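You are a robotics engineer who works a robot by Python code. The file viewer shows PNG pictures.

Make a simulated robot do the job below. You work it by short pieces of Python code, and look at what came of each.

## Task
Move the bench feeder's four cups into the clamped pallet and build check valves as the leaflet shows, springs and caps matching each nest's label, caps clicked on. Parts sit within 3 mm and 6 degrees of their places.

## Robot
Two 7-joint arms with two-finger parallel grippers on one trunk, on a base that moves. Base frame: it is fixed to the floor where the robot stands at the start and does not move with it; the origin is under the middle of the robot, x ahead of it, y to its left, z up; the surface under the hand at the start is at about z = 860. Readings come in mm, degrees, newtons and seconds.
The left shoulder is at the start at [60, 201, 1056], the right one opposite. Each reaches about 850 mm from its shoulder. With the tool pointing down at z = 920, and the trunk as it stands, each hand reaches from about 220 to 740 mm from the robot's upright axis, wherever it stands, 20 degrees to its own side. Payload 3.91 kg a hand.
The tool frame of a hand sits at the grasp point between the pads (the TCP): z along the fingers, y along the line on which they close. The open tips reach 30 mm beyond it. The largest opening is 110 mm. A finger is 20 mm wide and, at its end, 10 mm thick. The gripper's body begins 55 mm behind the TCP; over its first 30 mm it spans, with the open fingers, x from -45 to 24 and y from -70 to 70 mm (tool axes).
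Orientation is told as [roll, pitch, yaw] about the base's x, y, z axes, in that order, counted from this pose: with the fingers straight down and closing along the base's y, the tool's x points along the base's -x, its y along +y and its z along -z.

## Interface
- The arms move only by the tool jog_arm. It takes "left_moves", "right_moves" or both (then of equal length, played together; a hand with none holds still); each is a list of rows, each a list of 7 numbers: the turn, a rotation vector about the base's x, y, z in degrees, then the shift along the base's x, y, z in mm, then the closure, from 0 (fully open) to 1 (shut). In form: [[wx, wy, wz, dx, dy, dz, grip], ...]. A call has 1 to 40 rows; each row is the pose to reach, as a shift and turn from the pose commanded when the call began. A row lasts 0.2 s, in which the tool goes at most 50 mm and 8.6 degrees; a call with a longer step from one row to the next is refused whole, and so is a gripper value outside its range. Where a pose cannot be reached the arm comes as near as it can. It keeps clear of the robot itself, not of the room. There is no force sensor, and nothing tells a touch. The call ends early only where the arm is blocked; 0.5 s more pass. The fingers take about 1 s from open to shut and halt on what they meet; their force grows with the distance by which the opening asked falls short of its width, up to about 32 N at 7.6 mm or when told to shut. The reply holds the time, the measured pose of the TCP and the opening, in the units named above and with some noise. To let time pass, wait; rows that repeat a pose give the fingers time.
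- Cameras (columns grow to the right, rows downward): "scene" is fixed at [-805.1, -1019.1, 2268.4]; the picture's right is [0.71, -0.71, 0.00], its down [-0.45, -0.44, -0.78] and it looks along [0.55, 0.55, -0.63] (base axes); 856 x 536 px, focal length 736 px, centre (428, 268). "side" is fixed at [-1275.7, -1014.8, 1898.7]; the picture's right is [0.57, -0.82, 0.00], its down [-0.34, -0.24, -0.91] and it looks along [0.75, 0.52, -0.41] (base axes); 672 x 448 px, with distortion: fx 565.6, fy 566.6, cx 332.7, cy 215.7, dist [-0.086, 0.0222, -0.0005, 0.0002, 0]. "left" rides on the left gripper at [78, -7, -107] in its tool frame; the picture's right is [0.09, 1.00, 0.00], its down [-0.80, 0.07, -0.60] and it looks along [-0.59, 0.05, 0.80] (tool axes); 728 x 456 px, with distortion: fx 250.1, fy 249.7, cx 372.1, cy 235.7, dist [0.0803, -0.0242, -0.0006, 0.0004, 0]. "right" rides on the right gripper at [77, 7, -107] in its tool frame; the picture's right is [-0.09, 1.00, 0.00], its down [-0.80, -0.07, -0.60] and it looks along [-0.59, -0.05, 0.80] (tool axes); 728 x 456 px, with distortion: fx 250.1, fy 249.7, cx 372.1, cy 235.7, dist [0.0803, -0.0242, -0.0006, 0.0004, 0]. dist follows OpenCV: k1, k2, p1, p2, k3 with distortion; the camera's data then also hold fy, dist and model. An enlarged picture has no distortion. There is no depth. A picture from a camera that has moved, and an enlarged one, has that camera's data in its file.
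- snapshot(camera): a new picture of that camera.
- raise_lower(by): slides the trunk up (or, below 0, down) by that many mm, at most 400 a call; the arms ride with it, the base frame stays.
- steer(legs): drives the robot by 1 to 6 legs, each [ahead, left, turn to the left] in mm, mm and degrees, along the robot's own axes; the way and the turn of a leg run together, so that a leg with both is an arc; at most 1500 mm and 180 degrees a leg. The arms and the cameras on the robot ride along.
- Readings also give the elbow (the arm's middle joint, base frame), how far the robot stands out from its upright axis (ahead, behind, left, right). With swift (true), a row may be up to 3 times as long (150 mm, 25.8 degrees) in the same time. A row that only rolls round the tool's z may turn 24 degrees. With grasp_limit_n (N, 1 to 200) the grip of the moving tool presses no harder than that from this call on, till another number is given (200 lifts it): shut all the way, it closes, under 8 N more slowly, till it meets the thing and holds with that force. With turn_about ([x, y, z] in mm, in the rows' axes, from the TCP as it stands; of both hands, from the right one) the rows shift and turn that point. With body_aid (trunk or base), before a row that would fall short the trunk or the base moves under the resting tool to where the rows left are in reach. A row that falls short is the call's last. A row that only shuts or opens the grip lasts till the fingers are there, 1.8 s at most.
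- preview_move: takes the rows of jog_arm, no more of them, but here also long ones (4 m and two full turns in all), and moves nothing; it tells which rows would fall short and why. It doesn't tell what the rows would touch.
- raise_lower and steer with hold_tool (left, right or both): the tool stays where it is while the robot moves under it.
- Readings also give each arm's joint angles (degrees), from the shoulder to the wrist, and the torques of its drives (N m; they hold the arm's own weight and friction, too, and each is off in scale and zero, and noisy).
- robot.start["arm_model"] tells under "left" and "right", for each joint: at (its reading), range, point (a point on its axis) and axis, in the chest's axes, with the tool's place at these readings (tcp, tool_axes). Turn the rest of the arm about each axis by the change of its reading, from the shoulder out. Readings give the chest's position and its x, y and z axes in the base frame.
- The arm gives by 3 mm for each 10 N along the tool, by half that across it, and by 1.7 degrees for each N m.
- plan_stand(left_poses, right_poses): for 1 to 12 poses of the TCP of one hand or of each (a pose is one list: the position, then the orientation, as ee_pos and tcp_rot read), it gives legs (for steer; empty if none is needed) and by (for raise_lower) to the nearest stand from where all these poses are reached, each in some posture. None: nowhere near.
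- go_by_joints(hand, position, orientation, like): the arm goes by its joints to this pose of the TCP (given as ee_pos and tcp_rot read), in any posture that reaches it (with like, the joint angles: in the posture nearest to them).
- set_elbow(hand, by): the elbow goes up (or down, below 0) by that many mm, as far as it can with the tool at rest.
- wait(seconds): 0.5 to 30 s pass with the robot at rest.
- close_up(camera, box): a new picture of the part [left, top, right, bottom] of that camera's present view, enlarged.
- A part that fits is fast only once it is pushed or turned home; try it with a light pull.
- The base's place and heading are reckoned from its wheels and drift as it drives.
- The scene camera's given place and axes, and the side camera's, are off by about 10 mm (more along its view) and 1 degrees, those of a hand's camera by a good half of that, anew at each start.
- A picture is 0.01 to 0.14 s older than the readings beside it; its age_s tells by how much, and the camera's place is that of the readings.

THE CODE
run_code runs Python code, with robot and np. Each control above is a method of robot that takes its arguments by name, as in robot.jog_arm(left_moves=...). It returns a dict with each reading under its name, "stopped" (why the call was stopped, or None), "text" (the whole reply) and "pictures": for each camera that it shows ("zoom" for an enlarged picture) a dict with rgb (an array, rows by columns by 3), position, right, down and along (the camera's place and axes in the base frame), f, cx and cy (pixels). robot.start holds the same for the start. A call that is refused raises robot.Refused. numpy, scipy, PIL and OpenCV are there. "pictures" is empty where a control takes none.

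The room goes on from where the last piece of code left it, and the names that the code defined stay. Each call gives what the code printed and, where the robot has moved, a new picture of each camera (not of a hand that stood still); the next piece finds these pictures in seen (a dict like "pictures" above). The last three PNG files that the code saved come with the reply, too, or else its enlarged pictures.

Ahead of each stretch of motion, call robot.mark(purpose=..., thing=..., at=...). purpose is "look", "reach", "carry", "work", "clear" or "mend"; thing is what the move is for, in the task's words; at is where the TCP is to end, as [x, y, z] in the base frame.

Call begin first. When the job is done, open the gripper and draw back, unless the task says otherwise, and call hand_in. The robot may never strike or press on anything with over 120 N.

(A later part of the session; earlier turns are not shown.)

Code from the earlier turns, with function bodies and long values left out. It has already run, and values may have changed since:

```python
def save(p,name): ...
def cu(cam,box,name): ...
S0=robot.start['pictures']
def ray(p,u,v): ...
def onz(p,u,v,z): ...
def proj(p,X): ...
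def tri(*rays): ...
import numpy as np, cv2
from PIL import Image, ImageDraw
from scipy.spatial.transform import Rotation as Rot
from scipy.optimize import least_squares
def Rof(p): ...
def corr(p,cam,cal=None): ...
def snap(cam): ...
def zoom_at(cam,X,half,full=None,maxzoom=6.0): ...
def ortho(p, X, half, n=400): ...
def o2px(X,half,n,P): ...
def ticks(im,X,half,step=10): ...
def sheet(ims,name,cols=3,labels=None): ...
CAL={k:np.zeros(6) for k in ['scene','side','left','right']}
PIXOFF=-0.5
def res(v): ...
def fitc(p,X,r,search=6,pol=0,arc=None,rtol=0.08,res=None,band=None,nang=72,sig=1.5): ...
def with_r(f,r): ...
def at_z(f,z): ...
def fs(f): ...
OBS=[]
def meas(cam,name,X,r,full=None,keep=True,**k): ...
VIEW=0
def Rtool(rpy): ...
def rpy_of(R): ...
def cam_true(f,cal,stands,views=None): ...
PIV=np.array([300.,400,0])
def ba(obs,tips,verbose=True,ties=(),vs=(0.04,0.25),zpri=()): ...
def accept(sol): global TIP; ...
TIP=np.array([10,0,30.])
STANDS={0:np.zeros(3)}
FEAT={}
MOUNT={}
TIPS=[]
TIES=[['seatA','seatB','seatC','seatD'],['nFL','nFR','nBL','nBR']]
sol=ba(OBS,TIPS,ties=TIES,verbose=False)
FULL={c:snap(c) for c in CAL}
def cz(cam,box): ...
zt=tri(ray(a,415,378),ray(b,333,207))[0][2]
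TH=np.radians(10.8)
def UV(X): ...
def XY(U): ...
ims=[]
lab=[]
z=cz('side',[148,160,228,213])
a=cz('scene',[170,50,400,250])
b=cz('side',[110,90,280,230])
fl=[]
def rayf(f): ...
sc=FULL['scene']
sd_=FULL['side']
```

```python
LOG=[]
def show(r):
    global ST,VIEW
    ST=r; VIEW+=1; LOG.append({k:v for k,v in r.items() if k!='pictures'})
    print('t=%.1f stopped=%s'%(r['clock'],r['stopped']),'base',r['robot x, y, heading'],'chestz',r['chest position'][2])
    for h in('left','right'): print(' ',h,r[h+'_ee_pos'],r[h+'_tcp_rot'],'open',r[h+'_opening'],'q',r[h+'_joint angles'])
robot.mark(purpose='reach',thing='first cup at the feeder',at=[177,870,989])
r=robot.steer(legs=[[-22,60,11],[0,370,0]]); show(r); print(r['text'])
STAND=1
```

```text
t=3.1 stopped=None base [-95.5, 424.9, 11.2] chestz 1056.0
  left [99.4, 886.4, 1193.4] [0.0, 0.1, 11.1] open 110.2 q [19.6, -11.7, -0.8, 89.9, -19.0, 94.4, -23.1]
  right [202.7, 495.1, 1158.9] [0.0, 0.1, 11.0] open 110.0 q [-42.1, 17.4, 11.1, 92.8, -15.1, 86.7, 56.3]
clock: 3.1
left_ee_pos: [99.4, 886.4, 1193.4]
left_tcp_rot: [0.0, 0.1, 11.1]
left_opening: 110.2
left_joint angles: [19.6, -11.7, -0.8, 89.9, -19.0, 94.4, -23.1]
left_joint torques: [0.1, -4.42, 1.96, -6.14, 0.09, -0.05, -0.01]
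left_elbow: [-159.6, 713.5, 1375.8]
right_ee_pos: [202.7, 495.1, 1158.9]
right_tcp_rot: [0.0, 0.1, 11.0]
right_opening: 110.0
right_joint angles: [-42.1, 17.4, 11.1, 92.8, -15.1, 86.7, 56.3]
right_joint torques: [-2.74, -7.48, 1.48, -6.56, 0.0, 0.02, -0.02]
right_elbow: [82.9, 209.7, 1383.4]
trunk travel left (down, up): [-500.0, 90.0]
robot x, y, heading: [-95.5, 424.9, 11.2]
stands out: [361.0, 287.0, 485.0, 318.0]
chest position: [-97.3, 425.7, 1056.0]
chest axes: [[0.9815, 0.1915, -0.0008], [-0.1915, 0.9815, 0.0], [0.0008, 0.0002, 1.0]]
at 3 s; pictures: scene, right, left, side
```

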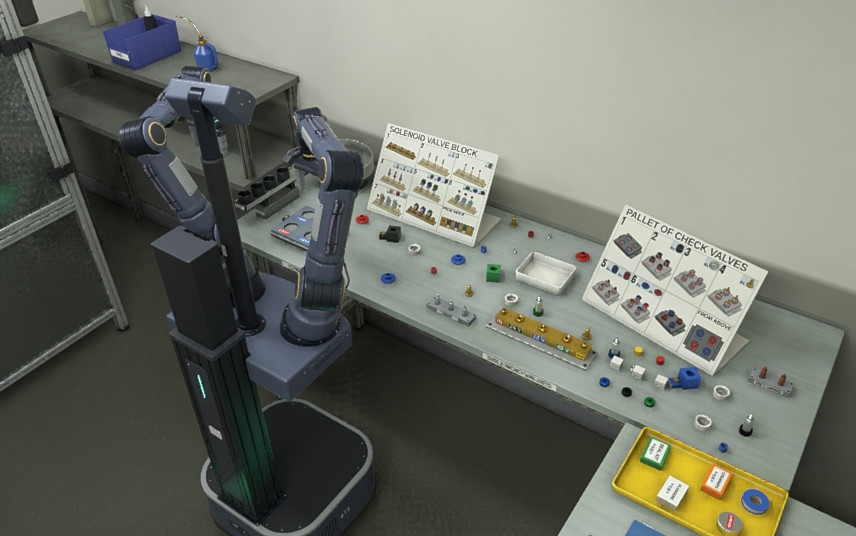

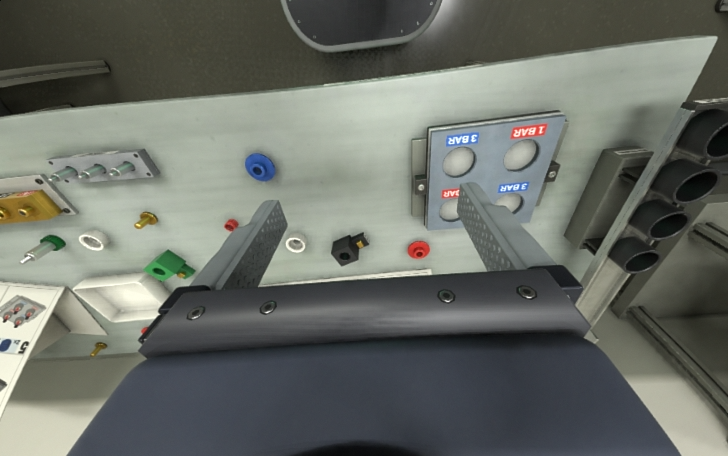

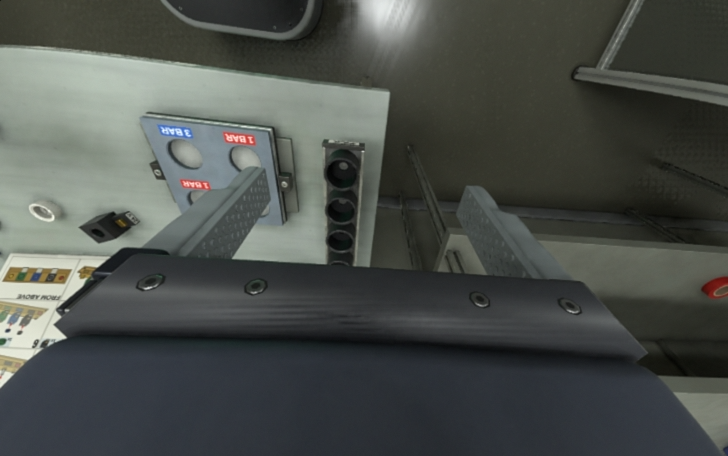

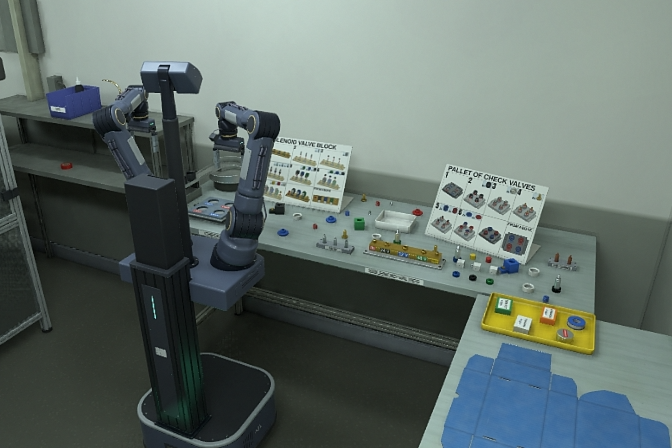

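```python
FULL={c:snap(c) for c in CAL}
def toolpose(h,p=None):
    p=p or snap(h); o,R=p['nom']; Rt=R@MOUNT[h][1].T; return o-Rt@MOUNT[h][0],Rt
for h in('left','right'):
    t,Rt=toolpose(h); print(h,np.round(t,2).tolist(),np.round(rpy_of(Rt),2).tolist(),ST[h+'_ee_pos'])
save(cz('scene',[450,195,610,320]),'a.png')
save(cz('scene',[330,170,480,300]),'b.png')
save(cz('left',[290,125,411,275]),'c.png')
```

```text
left [101.09, 887.12, 1192.08] [-0.11, 0.0, 11.05] [99.4, 886.4, 1193.4]
right [203.68, 496.11, 1158.92] [0.07, 0.2, 11.03] [202.7, 495.1, 1158.9]
at 3 s; pictures: a.png, b.png, c.png
```

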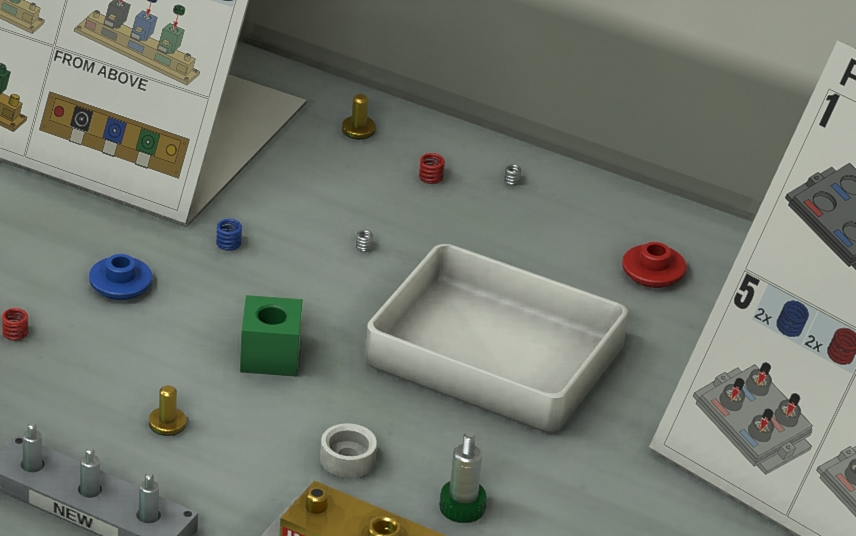

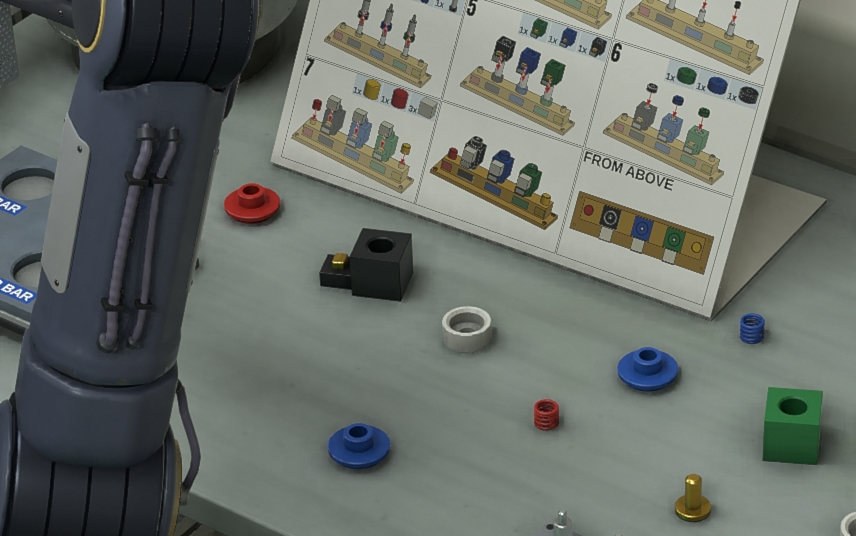

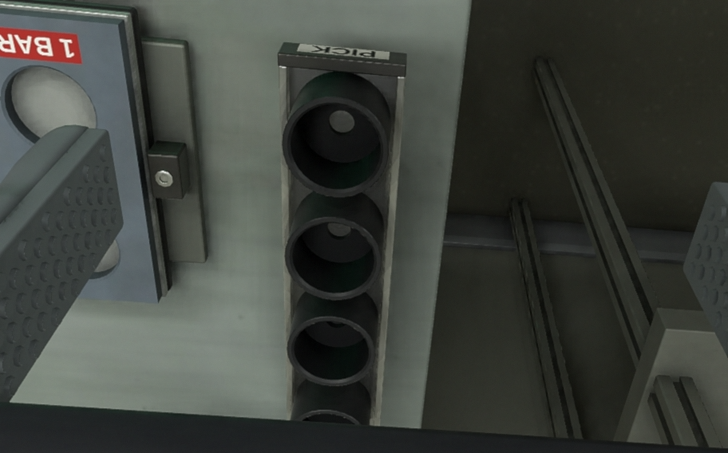

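```python
save(cz('right',[0,190,190,370]),'a.png')
save(cz('side',[340,185,460,275]),'b.png')
save(cz('side',[490,180,610,280]),'c.png')
for n,X in dict(P1=onz(FULL['scene'],468,293,858),P2=onz(FULL['scene'],588,336,858),P3=onz(FULL['scene'],514,225,858)).items():
    print(n,X,UV(X),'left0',proj(corr(S0['left'],'left'),X),'right0',proj(corr(S0['right'],'right'),X),'right',proj(FULL['right'],X))
```

```text
P1 [424.1 103.5 858. ] [436.   22.2 858. ] left0 [182.8 169.2] right0 [429.6 181. ] right [150.1 217.8]
P2 [ 520.9 -257.   858. ] [ 463.5 -350.   858. ] left0 [ -6.7 200.4] right0 [249.7 240.5] right [-22.  243.7]
P3 [785.3 232.2 858. ] [814.9  80.9 858. ] left0 [283.7 303.7] right0 [476.4 308.3] right [256.6 332. ]
at 3 s; pictures: a.png, b.png, c.png
```

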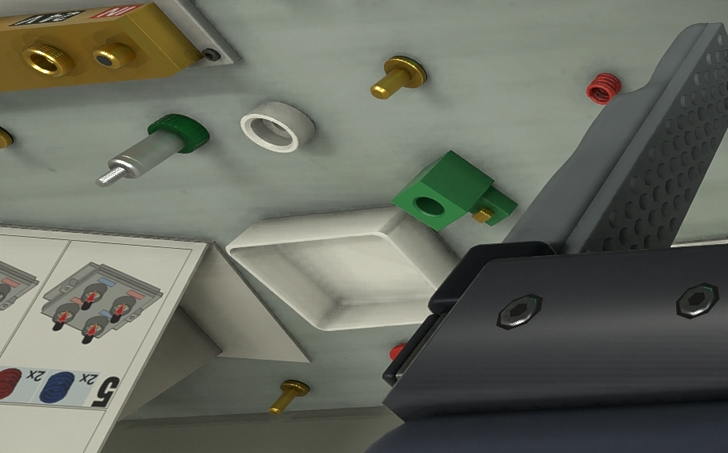

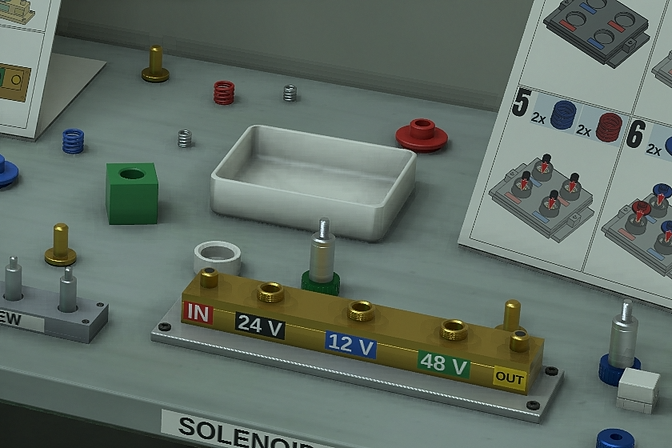

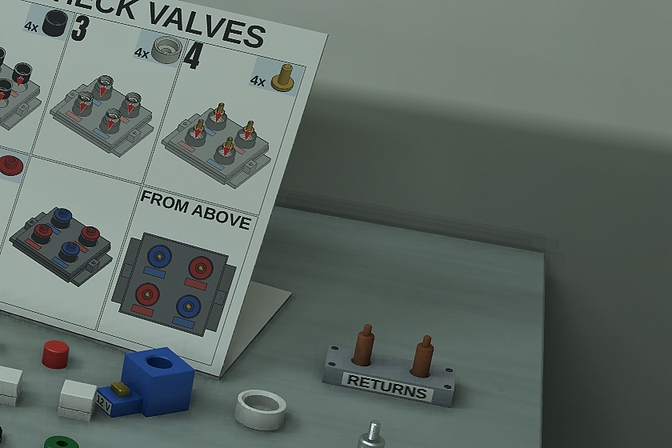

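```python
z=cz('right',[0,190,190,370]); P4=onz(z,295,387,860); print('P4',P4,UV(P4)); print('leaflet foot',UV(onz(z,213,241,857)),UV(onz(z,310,361,857)),UV(onz(z,220,356,857)),'redcap',UV(onz(z,400,352,864)))
fl=[]
F=lambda n:FEAT[n][:3]
for cam,name,X,r,pol,arc in [
 ('left','seatA',F('seatA'),18.7,1,None),('right','seatA',F('seatA'),18.7,1,None),('right','seatB',F('seatB'),18.7,1,None),
 ('side','seatA',F('seatA'),18.7,1,None),('side','seatB',F('seatB'),18.7,1,(-70,130)),
 ('right','bc1h',F('bc1h'),7,-1,None),
 ('right','nFL',F('nFL'),23.5,0,None),('right','nFR',F('nFR'),23.5,0,None),('left','nFR',F('nFR'),23.5,0,None),
 ('scene','nFL',F('nFL'),23.5,0,(-60,130)),('scene','nBL',F('nBL'),23.5,0,(-60,130)),
 ('left','cup1',(176,869,979),19.1,-1,None),('right','cup2',(231,880,979),19.1,-1,None),('scene','cup1',(176,869,979),19.1,-1,None),
 ('left','cup2',(231,880,979),19.1,-1,None),('scene','cup2',(231,880,979),19.1,-1,None),
 ('left','cup3',(286,891,979),19.1,-1,None),('right','cup3',(286,891,979),19.1,-1,None),('scene','cup3',(286,891,979),19.1,-1,None),
 ('right','cup4',(348,901,979),19.1,-1,None),('scene','cup4',(348,901,979),19.1,-1,None),
 ]:
    f=meas(cam,name,X,r,pol=pol,arc=arc,search=8,rtol=0.04,keep=False); fl.append(f); print(cam,name,fs(f))
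sheet([cv2.resize(f['vis'],(250,250),interpolation=cv2.INTER_AREA) for f in fl],'a.png',6,[f['cam']+' '+f['name'] for f in fl])
```

```text
P4 [ 870.9 -191.8  860. ] [ 819.5 -351.6  860. ]
leaflet foot [ 593.7 -265.5  857. ] [ 778.2 -306.1  857. ] [ 760.8 -396.4  857. ] redcap [ 761.9 -187.7  864. ]
left seatA C=[454.86, 365.21, 874.92] r=18.86 rms=0.16 n=72
right seatA C=[451.27, 366.94, 874.92] r=18.67 rms=0.07 n=71
right seatB C=[480.99, -8.85, 874.89] r=18.71 rms=0.13 n=72
side seatA C=[451.32, 361.18, 874.92] r=18.71 rms=0.19 n=67
side seatB C=[480.93, -15.38, 874.89] r=18.56 rms=0.16 n=41
right bc1h C=[299.84, 322.35, 878.61] r=6.88 rms=0.05 n=72
right nFL C=[235.26, 721.13, 890.86] r=23.40 rms=0.08 n=64
right nFR C=[252.21, 634.45, 890.83] r=23.43 rms=0.06 n=64
left nFR C=[254.72, 632.67, 890.83] r=23.42 rms=0.06 n=64
scene nFL C=[236.89, 717.34, 890.86] r=23.34 rms=0.10 n=35
scene nBL C=[319.11, 732.91, 890.88] r=23.46 rms=0.08 n=28
left cup1 C=[176.1, 870.87, 979.0] r=19.48 rms=0.04 n=60
right cup2 C=[229.47, 884.06, 979.0] r=19.38 rms=0.10 n=64
scene cup1 C=[176.62, 869.58, 979.0] r=19.02 rms=0.21 n=71
left cup2 C=[231.28, 881.64, 979.0] r=19.47 rms=0.06 n=63
scene cup2 C=[231.58, 880.07, 979.0] r=19.04 rms=0.22 n=72
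left cup3 C=[286.53, 892.45, 979.0] r=19.46 rms=0.07 n=68
right cup3 C=[284.64, 894.69, 979.0] r=19.35 rms=0.15 n=69
scene cup3 C=[286.38, 890.44, 979.0] r=19.07 rms=0.16 n=66
right cup4 C=[347.09, 905.52, 979.0] r=19.29 rms=0.13 n=63
scene cup4 C=[348.74, 901.43, 979.0] r=18.99 rms=0.30 n=71
at 3 s; pictures: a.png
```

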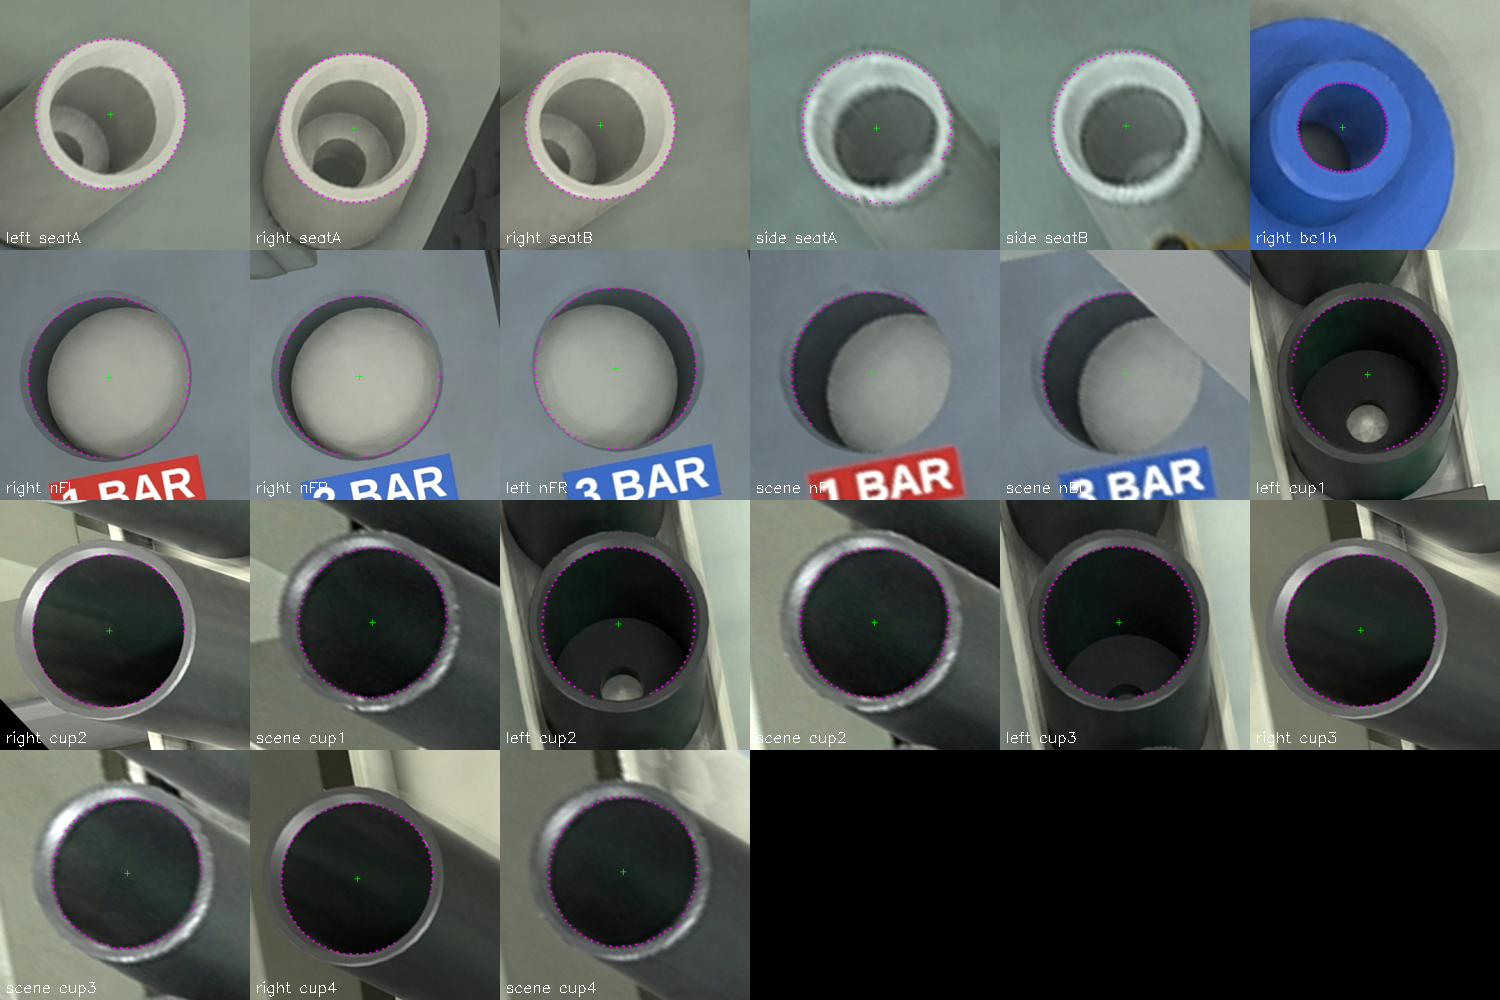

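```python
OBS+=fl
TIES=[['seatA','seatB','seatC','seatD'],['nFL','nFR','nBL','nBR'],['cup1','cup2','cup3','cup4']]
sol=ba(OBS,TIPS,ties=TIES,vs=(0.07,0.7)); accept(sol)
FULL={c:snap(c) for c in CAL}
def W2O(X,s=None):
    s=STANDS[STAND if s is None else s]; return Rot.from_euler('z',-s[2],degrees=True).apply(np.array(X,float)-PIV-[s[0],s[1],0])+PIV
def O2W(X,s=None):
    s=STANDS[STAND if s is None else s]; return Rot.from_euler('z',s[2],degrees=True).apply(np.array(X,float)-PIV)+PIV+[s[0],s[1],0]
def elev(p,X,half,z0,z1,res=0.1):
    # view on the vertical plane through X that faces the camera
    d=np.array(X[:2])-p['position'][:2]; d/=np.linalg.norm(d); e=np.array([d[1],-d[0],0])
    s=np.arange(-half,half,res); zz=np.arange(z1,z0,-res)
    P=np.array([X[0],X[1],0])+s[None,:,None]*e+zz[:,None,None]*np.array([0,0,1.])
    uv=proj(p,P.reshape(-1,3)).reshape(len(zz),len(s),2).astype(np.float32)
    im=cv2.remap(np.asarray(p['rgb']).astype(np.uint8),uv[...,0]+PIXOFF,uv[...,1]+PIXOFF,cv2.INTER_CUBIC)
    im=np.clip(im*min(2.5,220/np.percentile(im,98)),0,255).astype(np.uint8)
    for z in range(int(np.ceil(z0/5))*5,int(z1),5):
        v=int((z1-z)/res); cv2.line(im,(0,v),(8,v),(0,255,255),1); cv2.line(im,(len(s)//2-3,v),(len(s)//2+3,v),(255,0,255),1)
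        if z%10==0: cv2.putText(im,str(z),(10,v+4),0,0.35,(0,255,255),1)
    for k in range(-int(half//5)*5,int(half),5):
        u=int((k+half)/res); cv2.line(im,(u,0),(u,8 if k%10==0 else 4),(255,255,0),1)
    return im
# heights from concentric circles
c=W2O(F('cup1')); z=zoom_at('left',c,35,FULL['left'])
def conc(z,c,r,zg,**k):
    f=fitc(z,[c[0],c[1],zg],r,**k); o=f['o']; a=(f['C']-o)[:2]; t=((np.array(c)-o)[:2]@a)/(a@a); C=o+(f['C']-o)*t
    print('  z=%.1f r=%.2f off=%.2f rms=%.2f'%(C[2],f['r']*t,np.linalg.norm(C[:2]-c[:2]),f['rms'])); return f
c=fitc(z,c,19.4,pol=-1,search=2)['C']
v=[conc(z,c,22.7,979,search=2,rtol=.03),conc(z,c,5.5,941,search=4,rtol=.2,pol=1),conc(z,c,19.4,945,search=4,rtol=.02,arc=(-60,80),pol=1)]
c=W2O(F('nFR')); z=zoom_at('right',c,35,FULL['right']); c=fitc(z,c,23.4,search=2)['C']
v+=[conc(z,c,23.4,882,search=3,rtol=.02,pol=1,arc=(0,150))]
c=W2O(F('seatA')); z=zoom_at('right',c,35,FULL['right']); c=fitc(z,c,18.7,search=2,pol=1)['C']
v+=[conc(z,c,13.5,873,search=1.5,rtol=.05,pol=-1),conc(z,c,7,862,search=3,rtol=.1,pol=-1,arc=(-90,90)),conc(z,c,18.7,857,search=3,rtol=.02,pol=1,arc=(110,240))]
sheet([cv2.resize(f['vis'],(250,250),interpolation=cv2.INTER_AREA) for f in v],'a.png',4)
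```

```text
scene [0.58, -1.13, 0.32, -4.06, 0.19, 3.03] sd [0.05, 0.08, 0.06, 2.89, 2.05, 3.33]
side [-0.84, 0.21, -0.3, 0.74, -7.17, 5.37] sd [0.05, 0.09, 0.04, 3.48, 2.22, 3.55]
left [-0.28, 0.47, -0.09, 1.74, 4.71, 11.89] sd [0.1, 0.07, 0.08, 0.25, 0.66, 1.43]
right [-0.23, -0.56, 0.36, 3.35, -0.98, -1.71] sd [0.08, 0.07, 0.08, 0.25, 0.63, 1.5]
tip [9.58, 0.08, 29.94] stands {1: [-0.98, -4.63, -0.15]}
  bc1h [300.12, 317.27, 878.88, 6.89] sd [0.9, 0.6, 1.7]
  cup1 [174.98, 866.74, 980.59, 19.32] sd [1.3, 1.3, 1.7]
  cup2 [229.81, 877.33, 980.61, 19.32] sd [1.3, 1.3, 1.7]
  cup3 [284.75, 887.97, 980.6, 19.31] sd [1.3, 1.3, 1.7]
  cup4 [347.14, 899.01, 980.59, 19.31] sd [1.4, 1.3, 1.7]
  nBL [318.28, 731.62, 892.15, 23.33] sd [1.2, 1.1, 1.7]
  nBR [335.02, 645.15, 892.13, 23.34] sd [1.1, 1.0, 1.7]
  nFL [235.8, 715.61, 892.12, 23.34] sd [1.1, 1.0, 1.7]
  nFR [252.55, 629.24, 892.1, 23.35] sd [1.1, 0.9, 1.7]
  seatA [451.82, 361.57, 875.48, 18.74] sd [1.1, 0.6, 1.7]
  seatB [481.04, -14.86, 875.48, 18.74] sd [1.1, 0.7, 1.8]
  seatC [576.25, -619.9, 875.43, 18.75] sd [1.7, 1.6, 1.8]
  seatD [457.5, -635.21, 875.52, 18.75] sd [1.6, 1.6, 1.7]
views {('left', 0): [-0.0, -0.02, 0.02, -0.01, -0.03, 0.3], ('left', 1): [0.02, 0.02, -0.02, -0.33, 0.25, -0.05], ('right', 0): [0.02, 0.04, -0.02, -0.03, -0.04, -0.16], ('right', 1): [-0.03, -0.06, 0.0, 0.33, -0.26, -0.09]}
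bad []
  z=981.4 r=22.89 off=0.00 rms=0.06
  z=949.9 r=5.34 off=0.08 rms=0.15
  z=952.6 r=19.19 off=0.02 rms=0.05
  z=883.9 r=23.26 off=0.02 rms=0.06
  z=873.8 r=13.59 off=0.00 rms=0.07
  z=864.0 r=6.87 off=0.01 rms=0.04
  z=859.2 r=18.34 off=0.12 rms=0.09
at 3 s; pictures: a.png
```

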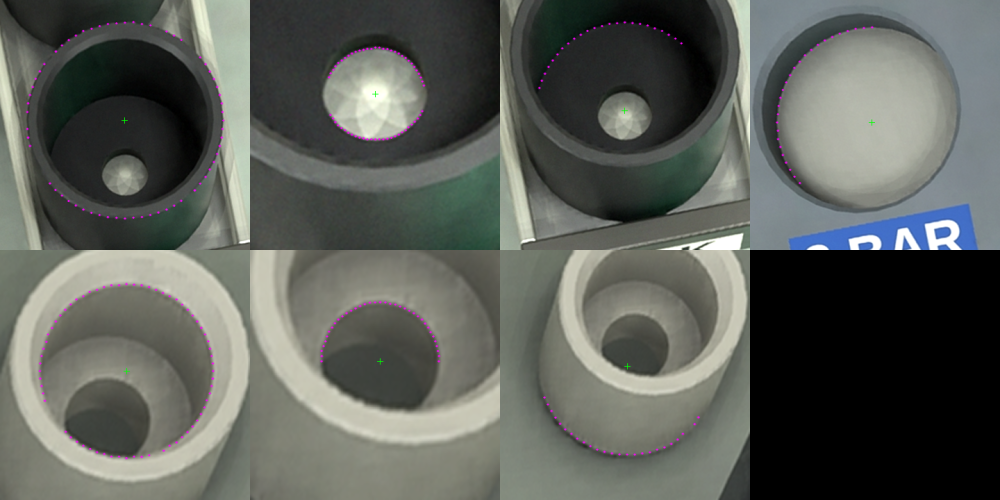

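```python
src4=r'''
GRIP=globals().get('GRIP',dict(left=0.0,right=0.0))
def g_of(w): return float(np.clip(1-w/110.,0,1))
def curve(pts,blend):
    pts=[np.array(p,float) for p in pts]; out=[pts[0]]
    for i in range(1,len(pts)-1):
        a,b,c=pts[i-1:i+2]; la=np.linalg.norm(b-a); lc=np.linalg.norm(c-b)
        if la<1e-6 or lc<1e-6: continue
        bl=blend[i-1] if np.ndim(blend) else blend
        ra=min(bl,la*(0.75 if i==1 else 0.5)); rc=min(bl,lc*(0.75 if i==len(pts)-2 else 0.5))
        p0=b+(a-b)*ra/la; p1=b+(c-b)*rc/lc
        for t in np.linspace(0,1,20): out.append((1-t)**2*p0+2*t*(1-t)*b+t*t*p1)
    out.append(pts[-1]); out=np.array(out)
    s=np.r_[0,np.cumsum(np.linalg.norm(np.diff(out,axis=0),axis=1))]
    return out,s
def profile(L,vmax,acc,nmin=1):
    n=max(nmin,1)
    while True:
        k=np.arange(n)+0.5; v=np.minimum(np.minimum(k,n-k)*acc+0.25*acc,vmax)
        if v.sum()>=L: return np.cumsum(v)/v.sum()
        n+=1
def rows_for(h,pts,rpy=None,width=None,vmax=45,acc=16,blend=60,rspan=(0,1),gspan=(0,1),start=None,nmin=1):
    t,Rt=start or toolpose(h)
    out,s=curve([t]+list(pts),blend); L=s[-1]
    w=np.zeros(3) if rpy is None else np.degrees(Rot.from_matrix((Rtool(rpy) if np.ndim(rpy)==1 else rpy)@Rt.T).as_rotvec())
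    g0=GRIP[h]; g1=g0 if width is None else g_of(width); n=nmin
    while True:
        fr=profile(L,vmax,acc,n); n=len(fr); tt=(np.arange(n)+1)/n
        a=np.clip((tt-rspan[0])/(rspan[1]-rspan[0]),0,1); a=0.5*a+0.5*a*a*(3-2*a)
        if np.max(np.diff(np.r_[0,a]))*np.linalg.norm(w)<=8.3: break
        n+=1
    b=np.clip((tt-gspan[0])/(gspan[1]-gspan[0]),0,1)
    P=np.c_[[np.interp(fr*L,s,out[:,k]) for k in range(3)]].T-t
    return [[*map(float,w*a[i]),*map(float,P[i]),float(g0+(g1-g0)*b[i])] for i in range(n)]
def then(rows,more):
    # append rows that were planned from the end pose of rows
    e=rows[-1]; out=list(rows)
    for m in more:
        w=(Rot.from_rotvec(m[:3],degrees=True)*Rot.from_rotvec(e[:3],degrees=True)).as_rotvec(degrees=True)
        out.append([*map(float,w),*[float(e[3+k]+m[3+k]) for k in range(3)],m[6]])
    return out
def play(left=None,right=None,**k):
    if left and right:
        n=max(len(left),len(right)); left=left+[left[-1]]*(n-len(left)); right=right+[right[-1]]*(n-len(right))
    a={}
    if left: a['left_moves']=left; GRIP['left']=left[-1][6]
    if right: a['right_moves']=right; GRIP['right']=right[-1][6]
    r=robot.jog_arm(**a,**k); show(r)
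    extra=[l for l in r['text'].split('\n') if l.split(':')[0] not in r]
    if extra: print('  ',extra)
    return r
def prev(left=None,right=None):
    if left and right:
        n=max(len(left),len(right)); left=left+[left[-1]]*(n-len(left)); right=right+[right[-1]]*(n-len(right))
    a={}
    if left: a['left_moves']=left
    if right: a['right_moves']=right
    print('preview:',robot.preview_move(**a)['text'])
def small(fl,name='a.png',s=250,cols=6): sheet([cv2.resize(f['vis'],(s,s),interpolation=cv2.INTER_AREA) for f in fl],name,cols,[f.get('name','') for f in fl])
'''
exec(src4)
YAW=10.9
c=W2O(F('cup1')); print(c)
rows=rows_for('left',[c+[0,0,110],c+[0,0,55]],rpy=[0,0,YAW],width=70)
print(np.round(rows,1)); prev(left=rows)
robot.mark(purpose='reach',thing='first cup at the feeder',at=(c+[0,0,13]).tolist())
r=play(left=rows)
```

```text
[174.8 871.1 980.6]
[[   0.     0.    -0.     5.8   -1.3   -8.1    0.1]
 [   0.     0.    -0.    19.5   -4.2  -26.9    0.1]
 [   0.     0.    -0.1   40.9   -8.9  -56.4    0.2]
 [   0.1    0.    -0.1   60.   -13.1  -88.5    0.2]
 [   0.1    0.    -0.1   71.8  -15.6 -123.2    0.3]
 [   0.1    0.    -0.1   73.7  -16.1 -146.5    0.3]
 [   0.1    0.    -0.2   73.7  -16.1 -156.5    0.4]]
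preview: every row is in reach
t=5.6 stopped=None base [-95.5, 424.8, 11.2] chestz 1055.9
  left [172.0, 871.9, 1036.9] [0.2, 0.4, 11.2] open 69.6 q [19.6, 2.4, -0.9, 106.3, -20.9, 65.8, -12.7]
  right [203.4, 497.2, 1158.0] [-0.1, 0.1, 11.1] open 110.0 q [-42.2, 17.5, 11.2, 92.7, -15.1, 86.7, 56.4]
at 6 s; pictures: scene, left, side
```

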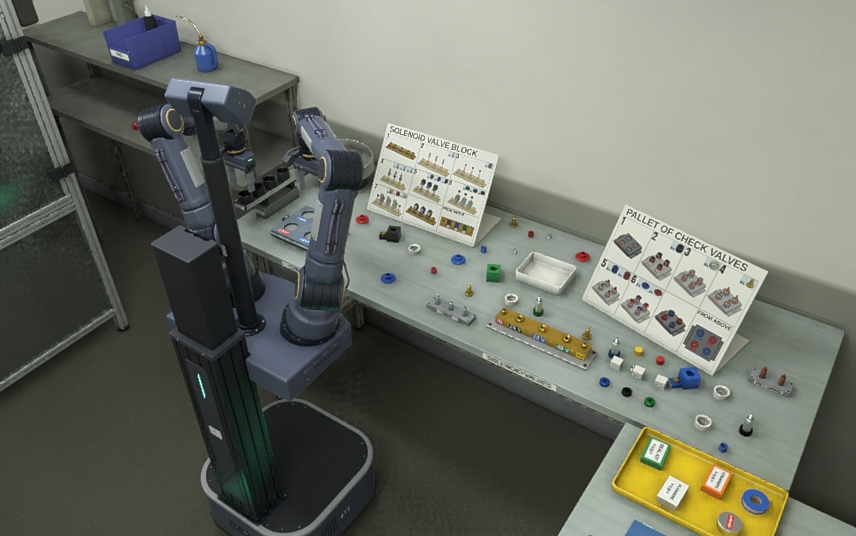

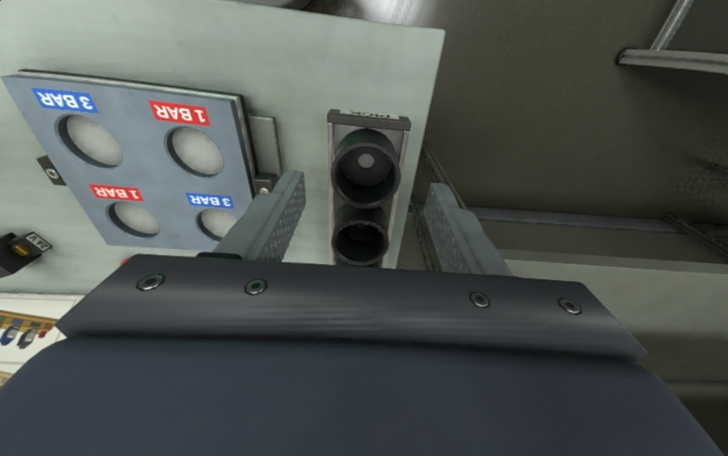

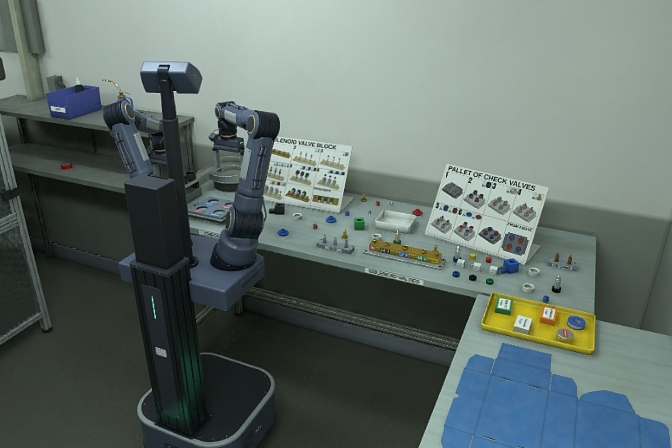

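```python
FULL={c:snap(c) for c in CAL}
t,Rt=toolpose('left'); print('tool',np.round(t,2).tolist(),np.round(rpy_of(Rt),2).tolist())
t2,Rt2=toolpose('right'); print('toolR',np.round(t2,2).tolist(),np.round(rpy_of(Rt2),2).tolist())
fl=[]
for name,r,pol in [('cup1',19.3,-1),('cup2',19.3,-1),('nFL',23.35,0),('nFR',23.35,0),('nBR',23.35,0)]:
    f=meas('left',name,W2O(F(name)),r,pol=pol,search=5,rtol=0.03,keep=False); fl.append(f); print(name,fs(f),'with r',np.round(with_r(f,r),2).tolist(),'exp',W2O(F(name)))
small(fl)
def tipview(h,op):
    p=snap(h); t,Rt=toolpose(h,p); ims=[]; zs=[]
    for sy in(-1,1):
        X=t+Rt@[0,sy*(op/2+TIP[1]),TIP[2]]; z=zoom_at(h,X,12,p); zs.append(z)
        im=np.clip(np.asarray(z['rgb'])*1.5,0,255).astype(np.uint8)
        for sx in(1,-1):
            uv=proj(z,t+Rt@[sx*TIP[0],sy*(op/2+TIP[1]),TIP[2]])-0.5; cv2.drawMarker(im,(int(round(uv[0])),int(round(uv[1]))),(255,0,0),0,7); print(sy,sx,uv)
        ims.append(im)
    sheet(ims,'b.png',2); return zs
zs=tipview('left',70)
```

```text
tool [172.11, 870.55, 1035.59] [0.14, 0.47, 11.16]
toolR [203.24, 498.06, 1157.44] [-0.12, 0.21, 11.03]
cup1 C=[172.95, 869.89, 980.59] r=19.65 rms=0.12 n=50 with r [171.81, 869.6, 983.35] exp [174.8 871.1 980.6]
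cup2 C=[227.98, 880.56, 980.61] r=19.23 rms=0.04 n=65 with r [228.43, 880.66, 980.03] exp [229.6 881.8 980.6]
nFL C=[234.37, 719.55, 892.12] r=23.26 rms=0.06 n=69 with r [234.84, 719.04, 891.21] exp [236.  720.1 892.1]
nFR C=[251.19, 633.57, 892.1] r=23.22 rms=0.06 n=52 with r [251.97, 632.38, 890.77] exp [252.9 633.8 892.1]
nBR C=[333.09, 649.82, 892.13] r=23.21 rms=0.06 n=50 with r [334.45, 648.58, 890.65] exp [335.4 649.9 892.1]
-1 1 [350.4 135.1]
-1 -1 [363.7 319.4]
1 1 [380.9 140.5]
1 -1 [337.2 314.7]
at 6 s; pictures: a.png, b.png
```

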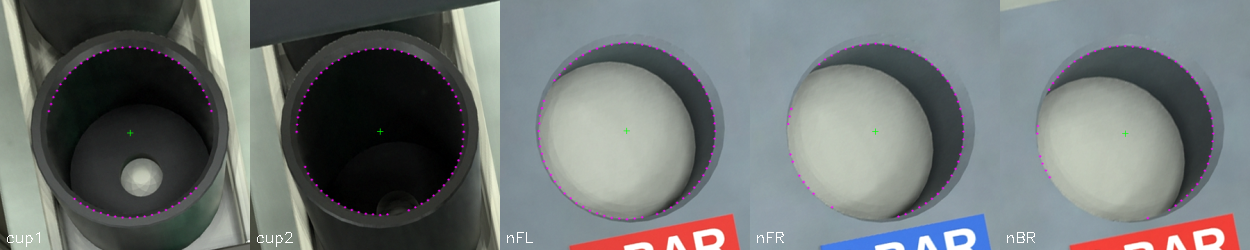

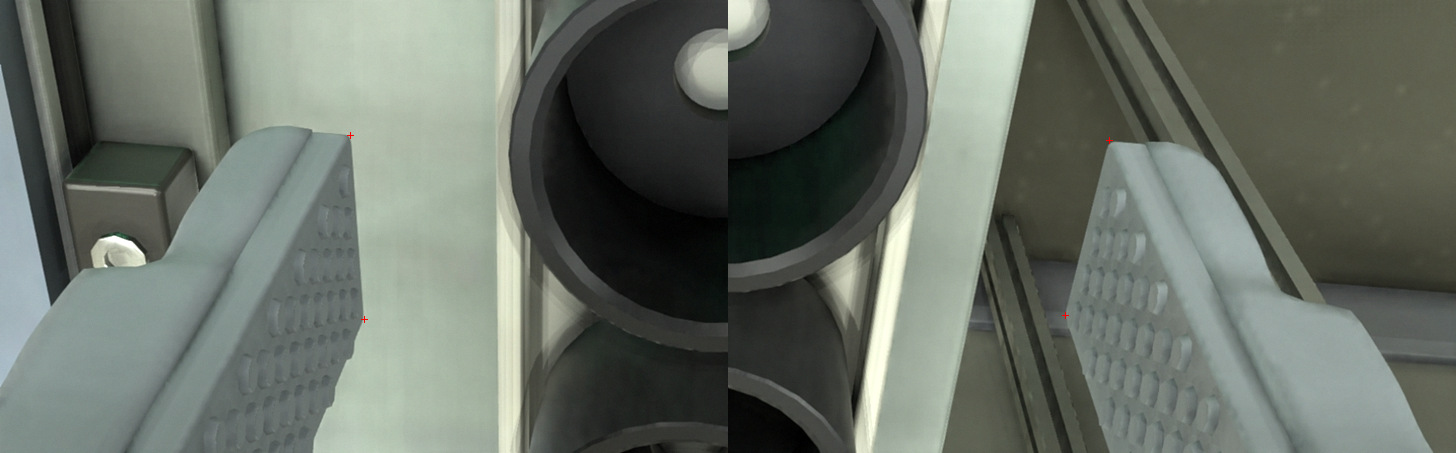

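```python
src5=r'''
def rigid(fl,model,yaw=False,tilt=False,fixz=None):
    # model: list of (centre xyz, r); returns the shift (and turn) that brings the model onto the edges
    ref=np.mean([m[0] for m in model],0); Ds=[];os_=[]
    for f in fl:
        o,R=f['nom']; c=CAL[f['cam']]; o=o+R@c[3:]; R=R@Rot.from_rotvec(np.radians(c[:3])).as_matrix()
        Ds.append(np.c_[f['xy'],np.ones(len(f['xy']))]@R.T); os_.append(o)
    def res(v):
        Rm=Rot.from_rotvec(np.radians(v[3:])); n=Rm.apply([0,0,1.]); r=[]
        for D,o,(c,rad) in zip(Ds,os_,model):
            q=Rm.apply(np.array(c)-ref)+ref+v[:3]; W=o+D*(((q-o)@n)/(D@n))[:,None]
            r.append((np.linalg.norm(W-q,axis=1)-rad)/0.1*np.sqrt(12/max(len(D),12)))
        r.append(v[3:5]/(5 if tilt is True else tilt or 0.001)); r.append(v[5:]/(3 if yaw else 0.001))
        r.append([v[2]/(fixz or 50)])
        return np.concatenate(r)
    o=least_squares(res,np.zeros(6),loss='soft_l1'); v=o.x; Rm=Rot.from_rotvec(np.radians(v[3:]))
    sd=np.sqrt(np.diag(np.linalg.pinv(o.jac.T@o.jac)))
    return (lambda X:Rm.apply(np.array(X,float)-ref)+ref+v[:3]),v,sd
def far(p,X,span=100):
    a=np.degrees(np.arctan2(X[1]-p['position'][1],X[0]-p['position'][0])); return (a-span,a+span)
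def near(p,X,span=80):
    a=np.degrees(np.arctan2(X[1]-p['position'][1],X[0]-p['position'][0]))+180; return (a-span,a+span)
def shut(h,rows,width=0): return rows+[rows[-1][:6]+[g_of(width)]]
'''
exec(src5)
p=FULL['left']
fl[0]=meas('left','cup1',W2O(F('cup1')),19.3,pol=-1,search=4,rtol=0.02,arc=far(p,W2O(F('cup1')),105),keep=False)
OBS+=fl
T,v,sd=rigid(fl,[(W2O(F(f['name'])),FEAT[f['name']][3]) for f in fl],yaw=True,tilt=0.15); print(np.round(v,2).tolist(),np.round(sd,2).tolist(),T(W2O(F('cup1'))),fs(fl[0]))
c=T(W2O(F('cup1')))
rows=shut('left',rows_for('left',[c+[0,0,14]],vmax=20,acc=8))
print(np.round(rows,1))
r=play(left=rows)
```

```text
[-1.11, -1.06, -0.86, 0.04, 0.13, 0.01] [0.06, 0.03, 0.08, 0.02, 0.02, 0.02] [173.8 870.  980. ] C=[173.39, 869.87, 980.59] r=19.30 rms=0.04 n=41
[[  0.    0.    0.    0.2  -0.1  -4.2   0.4]
 [  0.    0.    0.    0.5  -0.2 -13.9   0.4]
 [  0.    0.    0.    1.1  -0.4 -27.7   0.4]
 [  0.    0.    0.    1.5  -0.5 -37.4   0.4]
 [  0.    0.    0.    1.6  -0.6 -41.6   0.4]
 [  0.    0.    0.    1.6  -0.6 -41.6   1. ]]
t=8.2 stopped=None base [-95.5, 424.8, 11.2] chestz 1055.9
  left [174.2, 871.5, 995.2] [0.1, 0.3, 10.8] open 44.9 q [20.6, 6.2, -2.1, 109.9, -21.9, 58.1, -12.1]
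  right [203.5, 497.3, 1158.0] [-0.1, 0.1, 11.1] open 110.0 q [-42.2, 17.5, 11.2, 92.7, -15.2, 86.7, 56.4]
at 8 s; pictures: scene, left, side, 162_zoom.png
```

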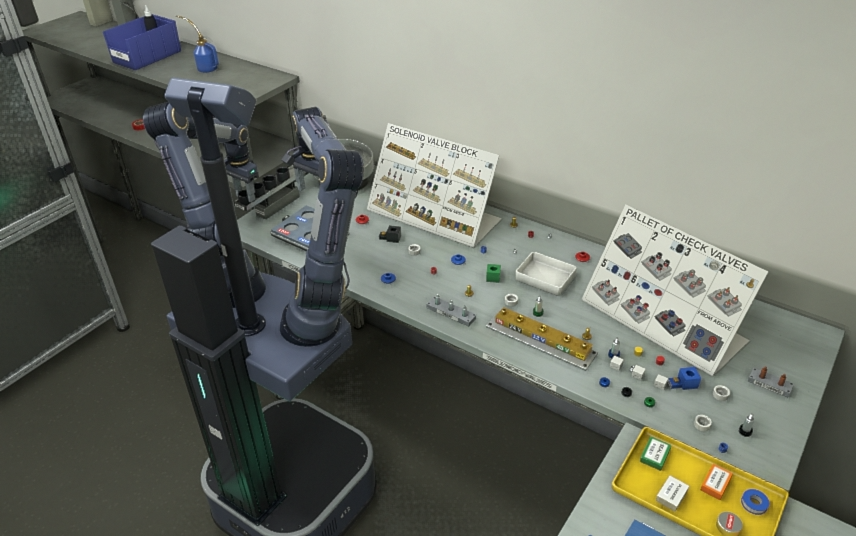

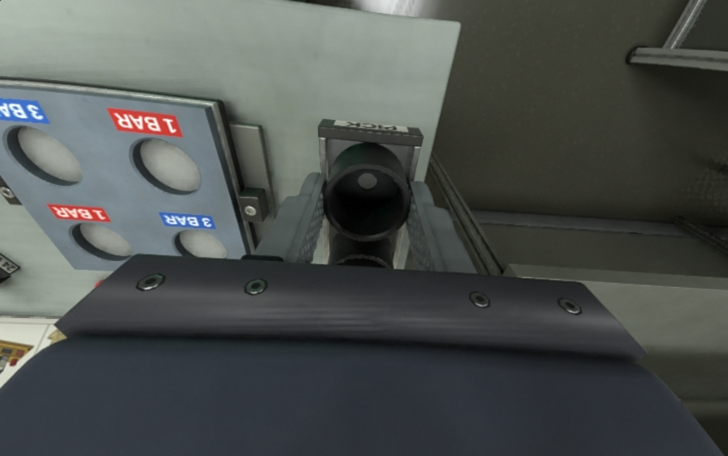

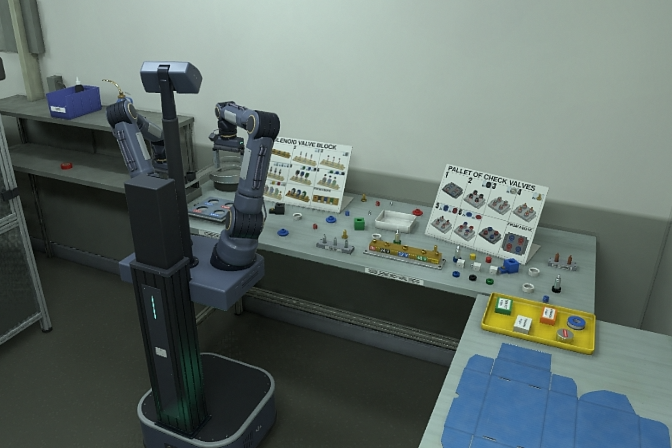

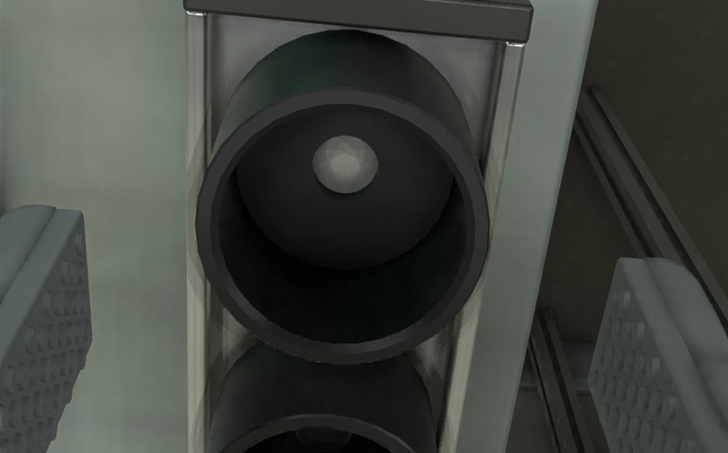

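```python
src6=r'''
def cupfit(h,c,p=None,search=3,floor=True):
    p=p or snap(h); c=np.array(c,float)
    z=zoom_at(h,c-[0,0,8],34,p)
    f1=fitc(z,c,19.3,pol=-1,search=search,rtol=0.015,arc=far(p,c,110)); c1=f1['C']
    f2=fitc(z,c1+[0,0,0.9],22.9,pol=0,search=0.8,rtol=0.015,band=0.45)
    fl=[f1,f2]; m=[(c,19.3),(c+[0,0,0.9],22.9)]
    return fl,m
def inhand(h,X,p=None):
    t,Rt=toolpose(h,p); return Rt.T@(np.array(X)-t)
def nests(h,names,p=None,search=5,skip=None):
    p=p or snap(h); fl=[]
    for n in names:
        arc=None
        if isinstance(n,tuple): n,arc=n
        X=W2O(F(n)); f=meas(h,n,X,23.35,full=p,pol=0,search=search,rtol=0.02,keep=False,arc=arc); fl.append(f)
    T,v,sd=rigid(fl,[(W2O(F(f['name'])),23.34) for f in fl],yaw=len(fl)>1,tilt=0.15)
    print('pallet fit',np.round(v,2).tolist(),'sd',np.round(sd,2).tolist(),[(f['name'],round(f['rms'],2),f['n']) for f in fl])
    return T,fl
'''
exec(src6)
p=snap('left'); t,Rt=toolpose('left',p)
fl,m=cupfit('left',t-[0,0,14],p); T,v,sd=rigid(fl,m); c=T(m[0][0]); print('cup in hand',np.round(inhand('left',c,p),2).tolist(),sd,[fs(f) for f in fl])
n=W2O(F('nBL')); H=n+[0,0,1.6+14+32+14]
rows=rows_for('left',[t+[0,0,55],[H[0],H[1],t[2]+45],H],rpy=None,blend=45)
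print(np.round(rows,1)[:,3:6].tolist()); prev(left=rows)
robot.mark(purpose='carry',thing='first cup to the back-left nest',at=(n+[0,0,38]).tolist())
r=play(left=rows)
p=snap('left'); t,Rt=toolpose('left',p); print('tool',np.round(t,2).tolist(),np.round(rpy_of(Rt),2).tolist())
fl2,m=cupfit('left',t-[0,0,14],p); T,v,sd=rigid(fl2,m); c=T(m[0][0]); print('cup in hand',np.round(inhand('left',c,p),2).tolist())
small(fl+fl2)
```

```text
cup in hand [0.8, 0.04, 14.08] [0.1 0.  0.1 0.  0.  0. ] ['C=[174.54, 871.3, 980.77] r=19.34 rms=0.04 n=40', 'C=[174.56, 871.34, 981.67] r=22.85 rms=0.10 n=59']
[[0.0, 0.0, 10.5], [2.9, -2.8, 34.5], [25.9, -24.5, 52.7], [54.5, -51.6, 51.2], [83.1, -78.6, 49.2], [111.7, -105.7, 47.1], [136.8, -129.4, 30.9], [142.9, -135.1, -6.0], [142.9, -135.1, -30.5], [142.9, -135.1, -41.0]]
preview: every row is in reach
t=10.6 stopped=None base [-95.5, 424.8, 11.2] chestz 1054.8
  left [317.4, 735.1, 954.0] [0.1, 0.1, 11.0] open 44.9 q [2.5, 28.2, 6.1, 100.0, -28.0, 56.3, 19.4]
  right [203.4, 496.9, 1158.1] [-0.1, 0.1, 11.1] open 110.0 q [-42.3, 17.4, 11.2, 92.8, -15.1, 86.7, 56.5]
tool [316.7, 734.62, 952.9] [0.06, 0.15, 10.92]
cup in hand [0.7, 0.05, 14.24]
at 11 s; pictures: scene, left, side, a.png
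```

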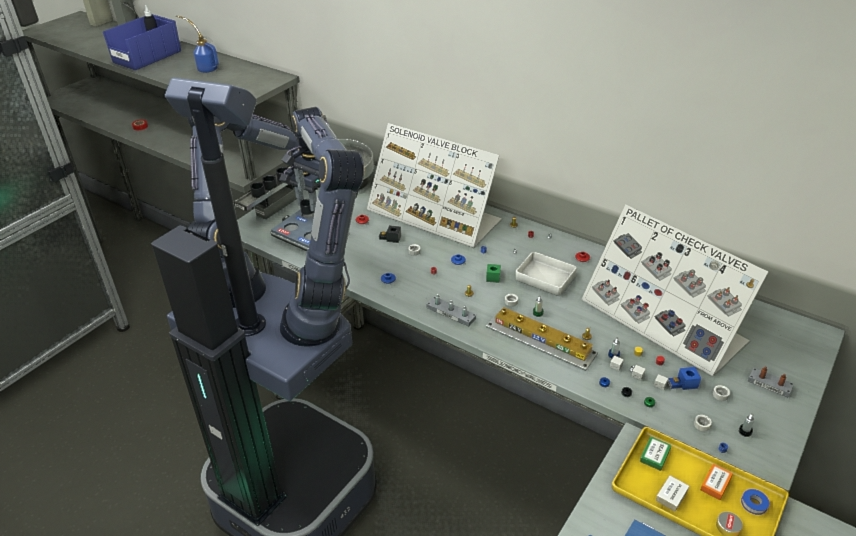

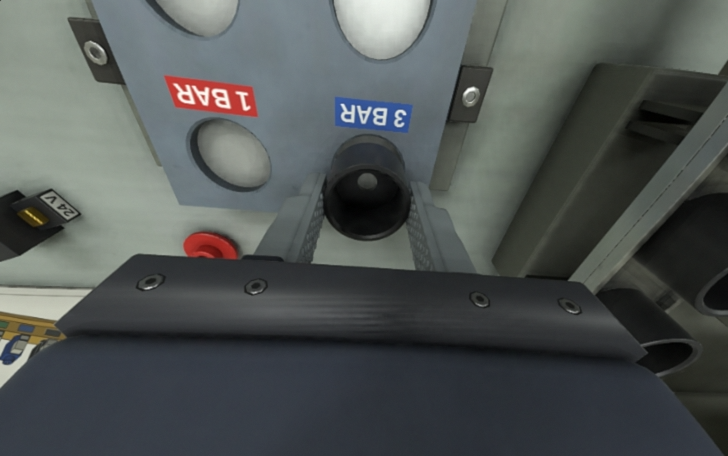

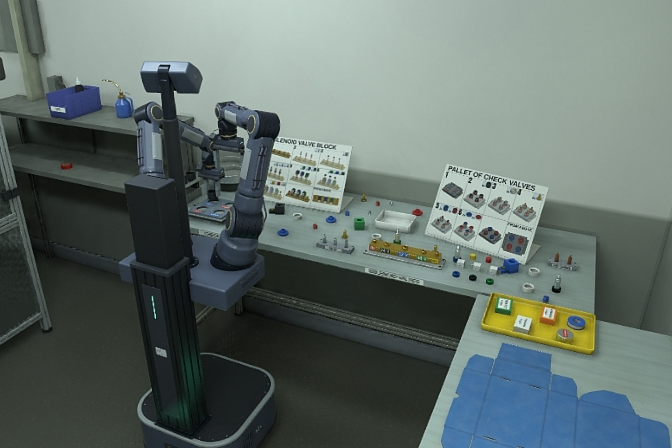

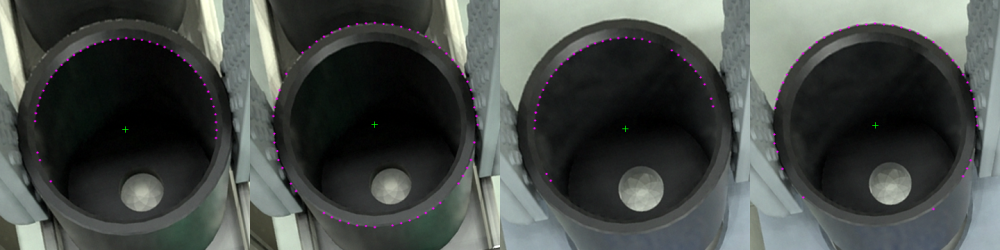

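```python
T,fl=nests('left',['nBR',('nFL',(-70,80))],p)
tgt=T(W2O(F('nBL'))); print('nest',tgt,'cup',c,'d',tgt-c)
sc=snap('scene'); X=F('cup2')
im=ticks(ortho(zoom_at('scene',X,110,sc),X,110,400),X,110)
z=zoom_at('left',tgt+[-15,0,0],25,p); im2=np.clip(np.asarray(z['rgb'])*1.6,0,255).astype(np.uint8)
a=np.radians(np.arange(0,360,6))
for rad,zz,col in((23.34,0,(255,0,255)),(24.9,1.6,(0,255,0))):
    for u,v_ in proj(z,tgt+np.c_[rad*np.cos(a),rad*np.sin(a),zz+0*a])-.5: cv2.circle(im2,(int(round(u)),int(round(v_))),1,col,-1)
sheet([im,im2],'a.png',2); small(fl,'b.png')
```

```text
pallet fit [-1.73, -1.03, -1.19, -0.15, -0.1, 0.2] sd [0.06, 0.06, 0.25, 0.18, 0.16, 0.04] [('nBR', 0.05, 68), ('nFL', 0.05, 31)]
nest [316.5 735.4 890.9] cup [316.  734.5 938.7] d [  0.5   0.8 -47.8]
at 11 s; pictures: a.png, b.png
```

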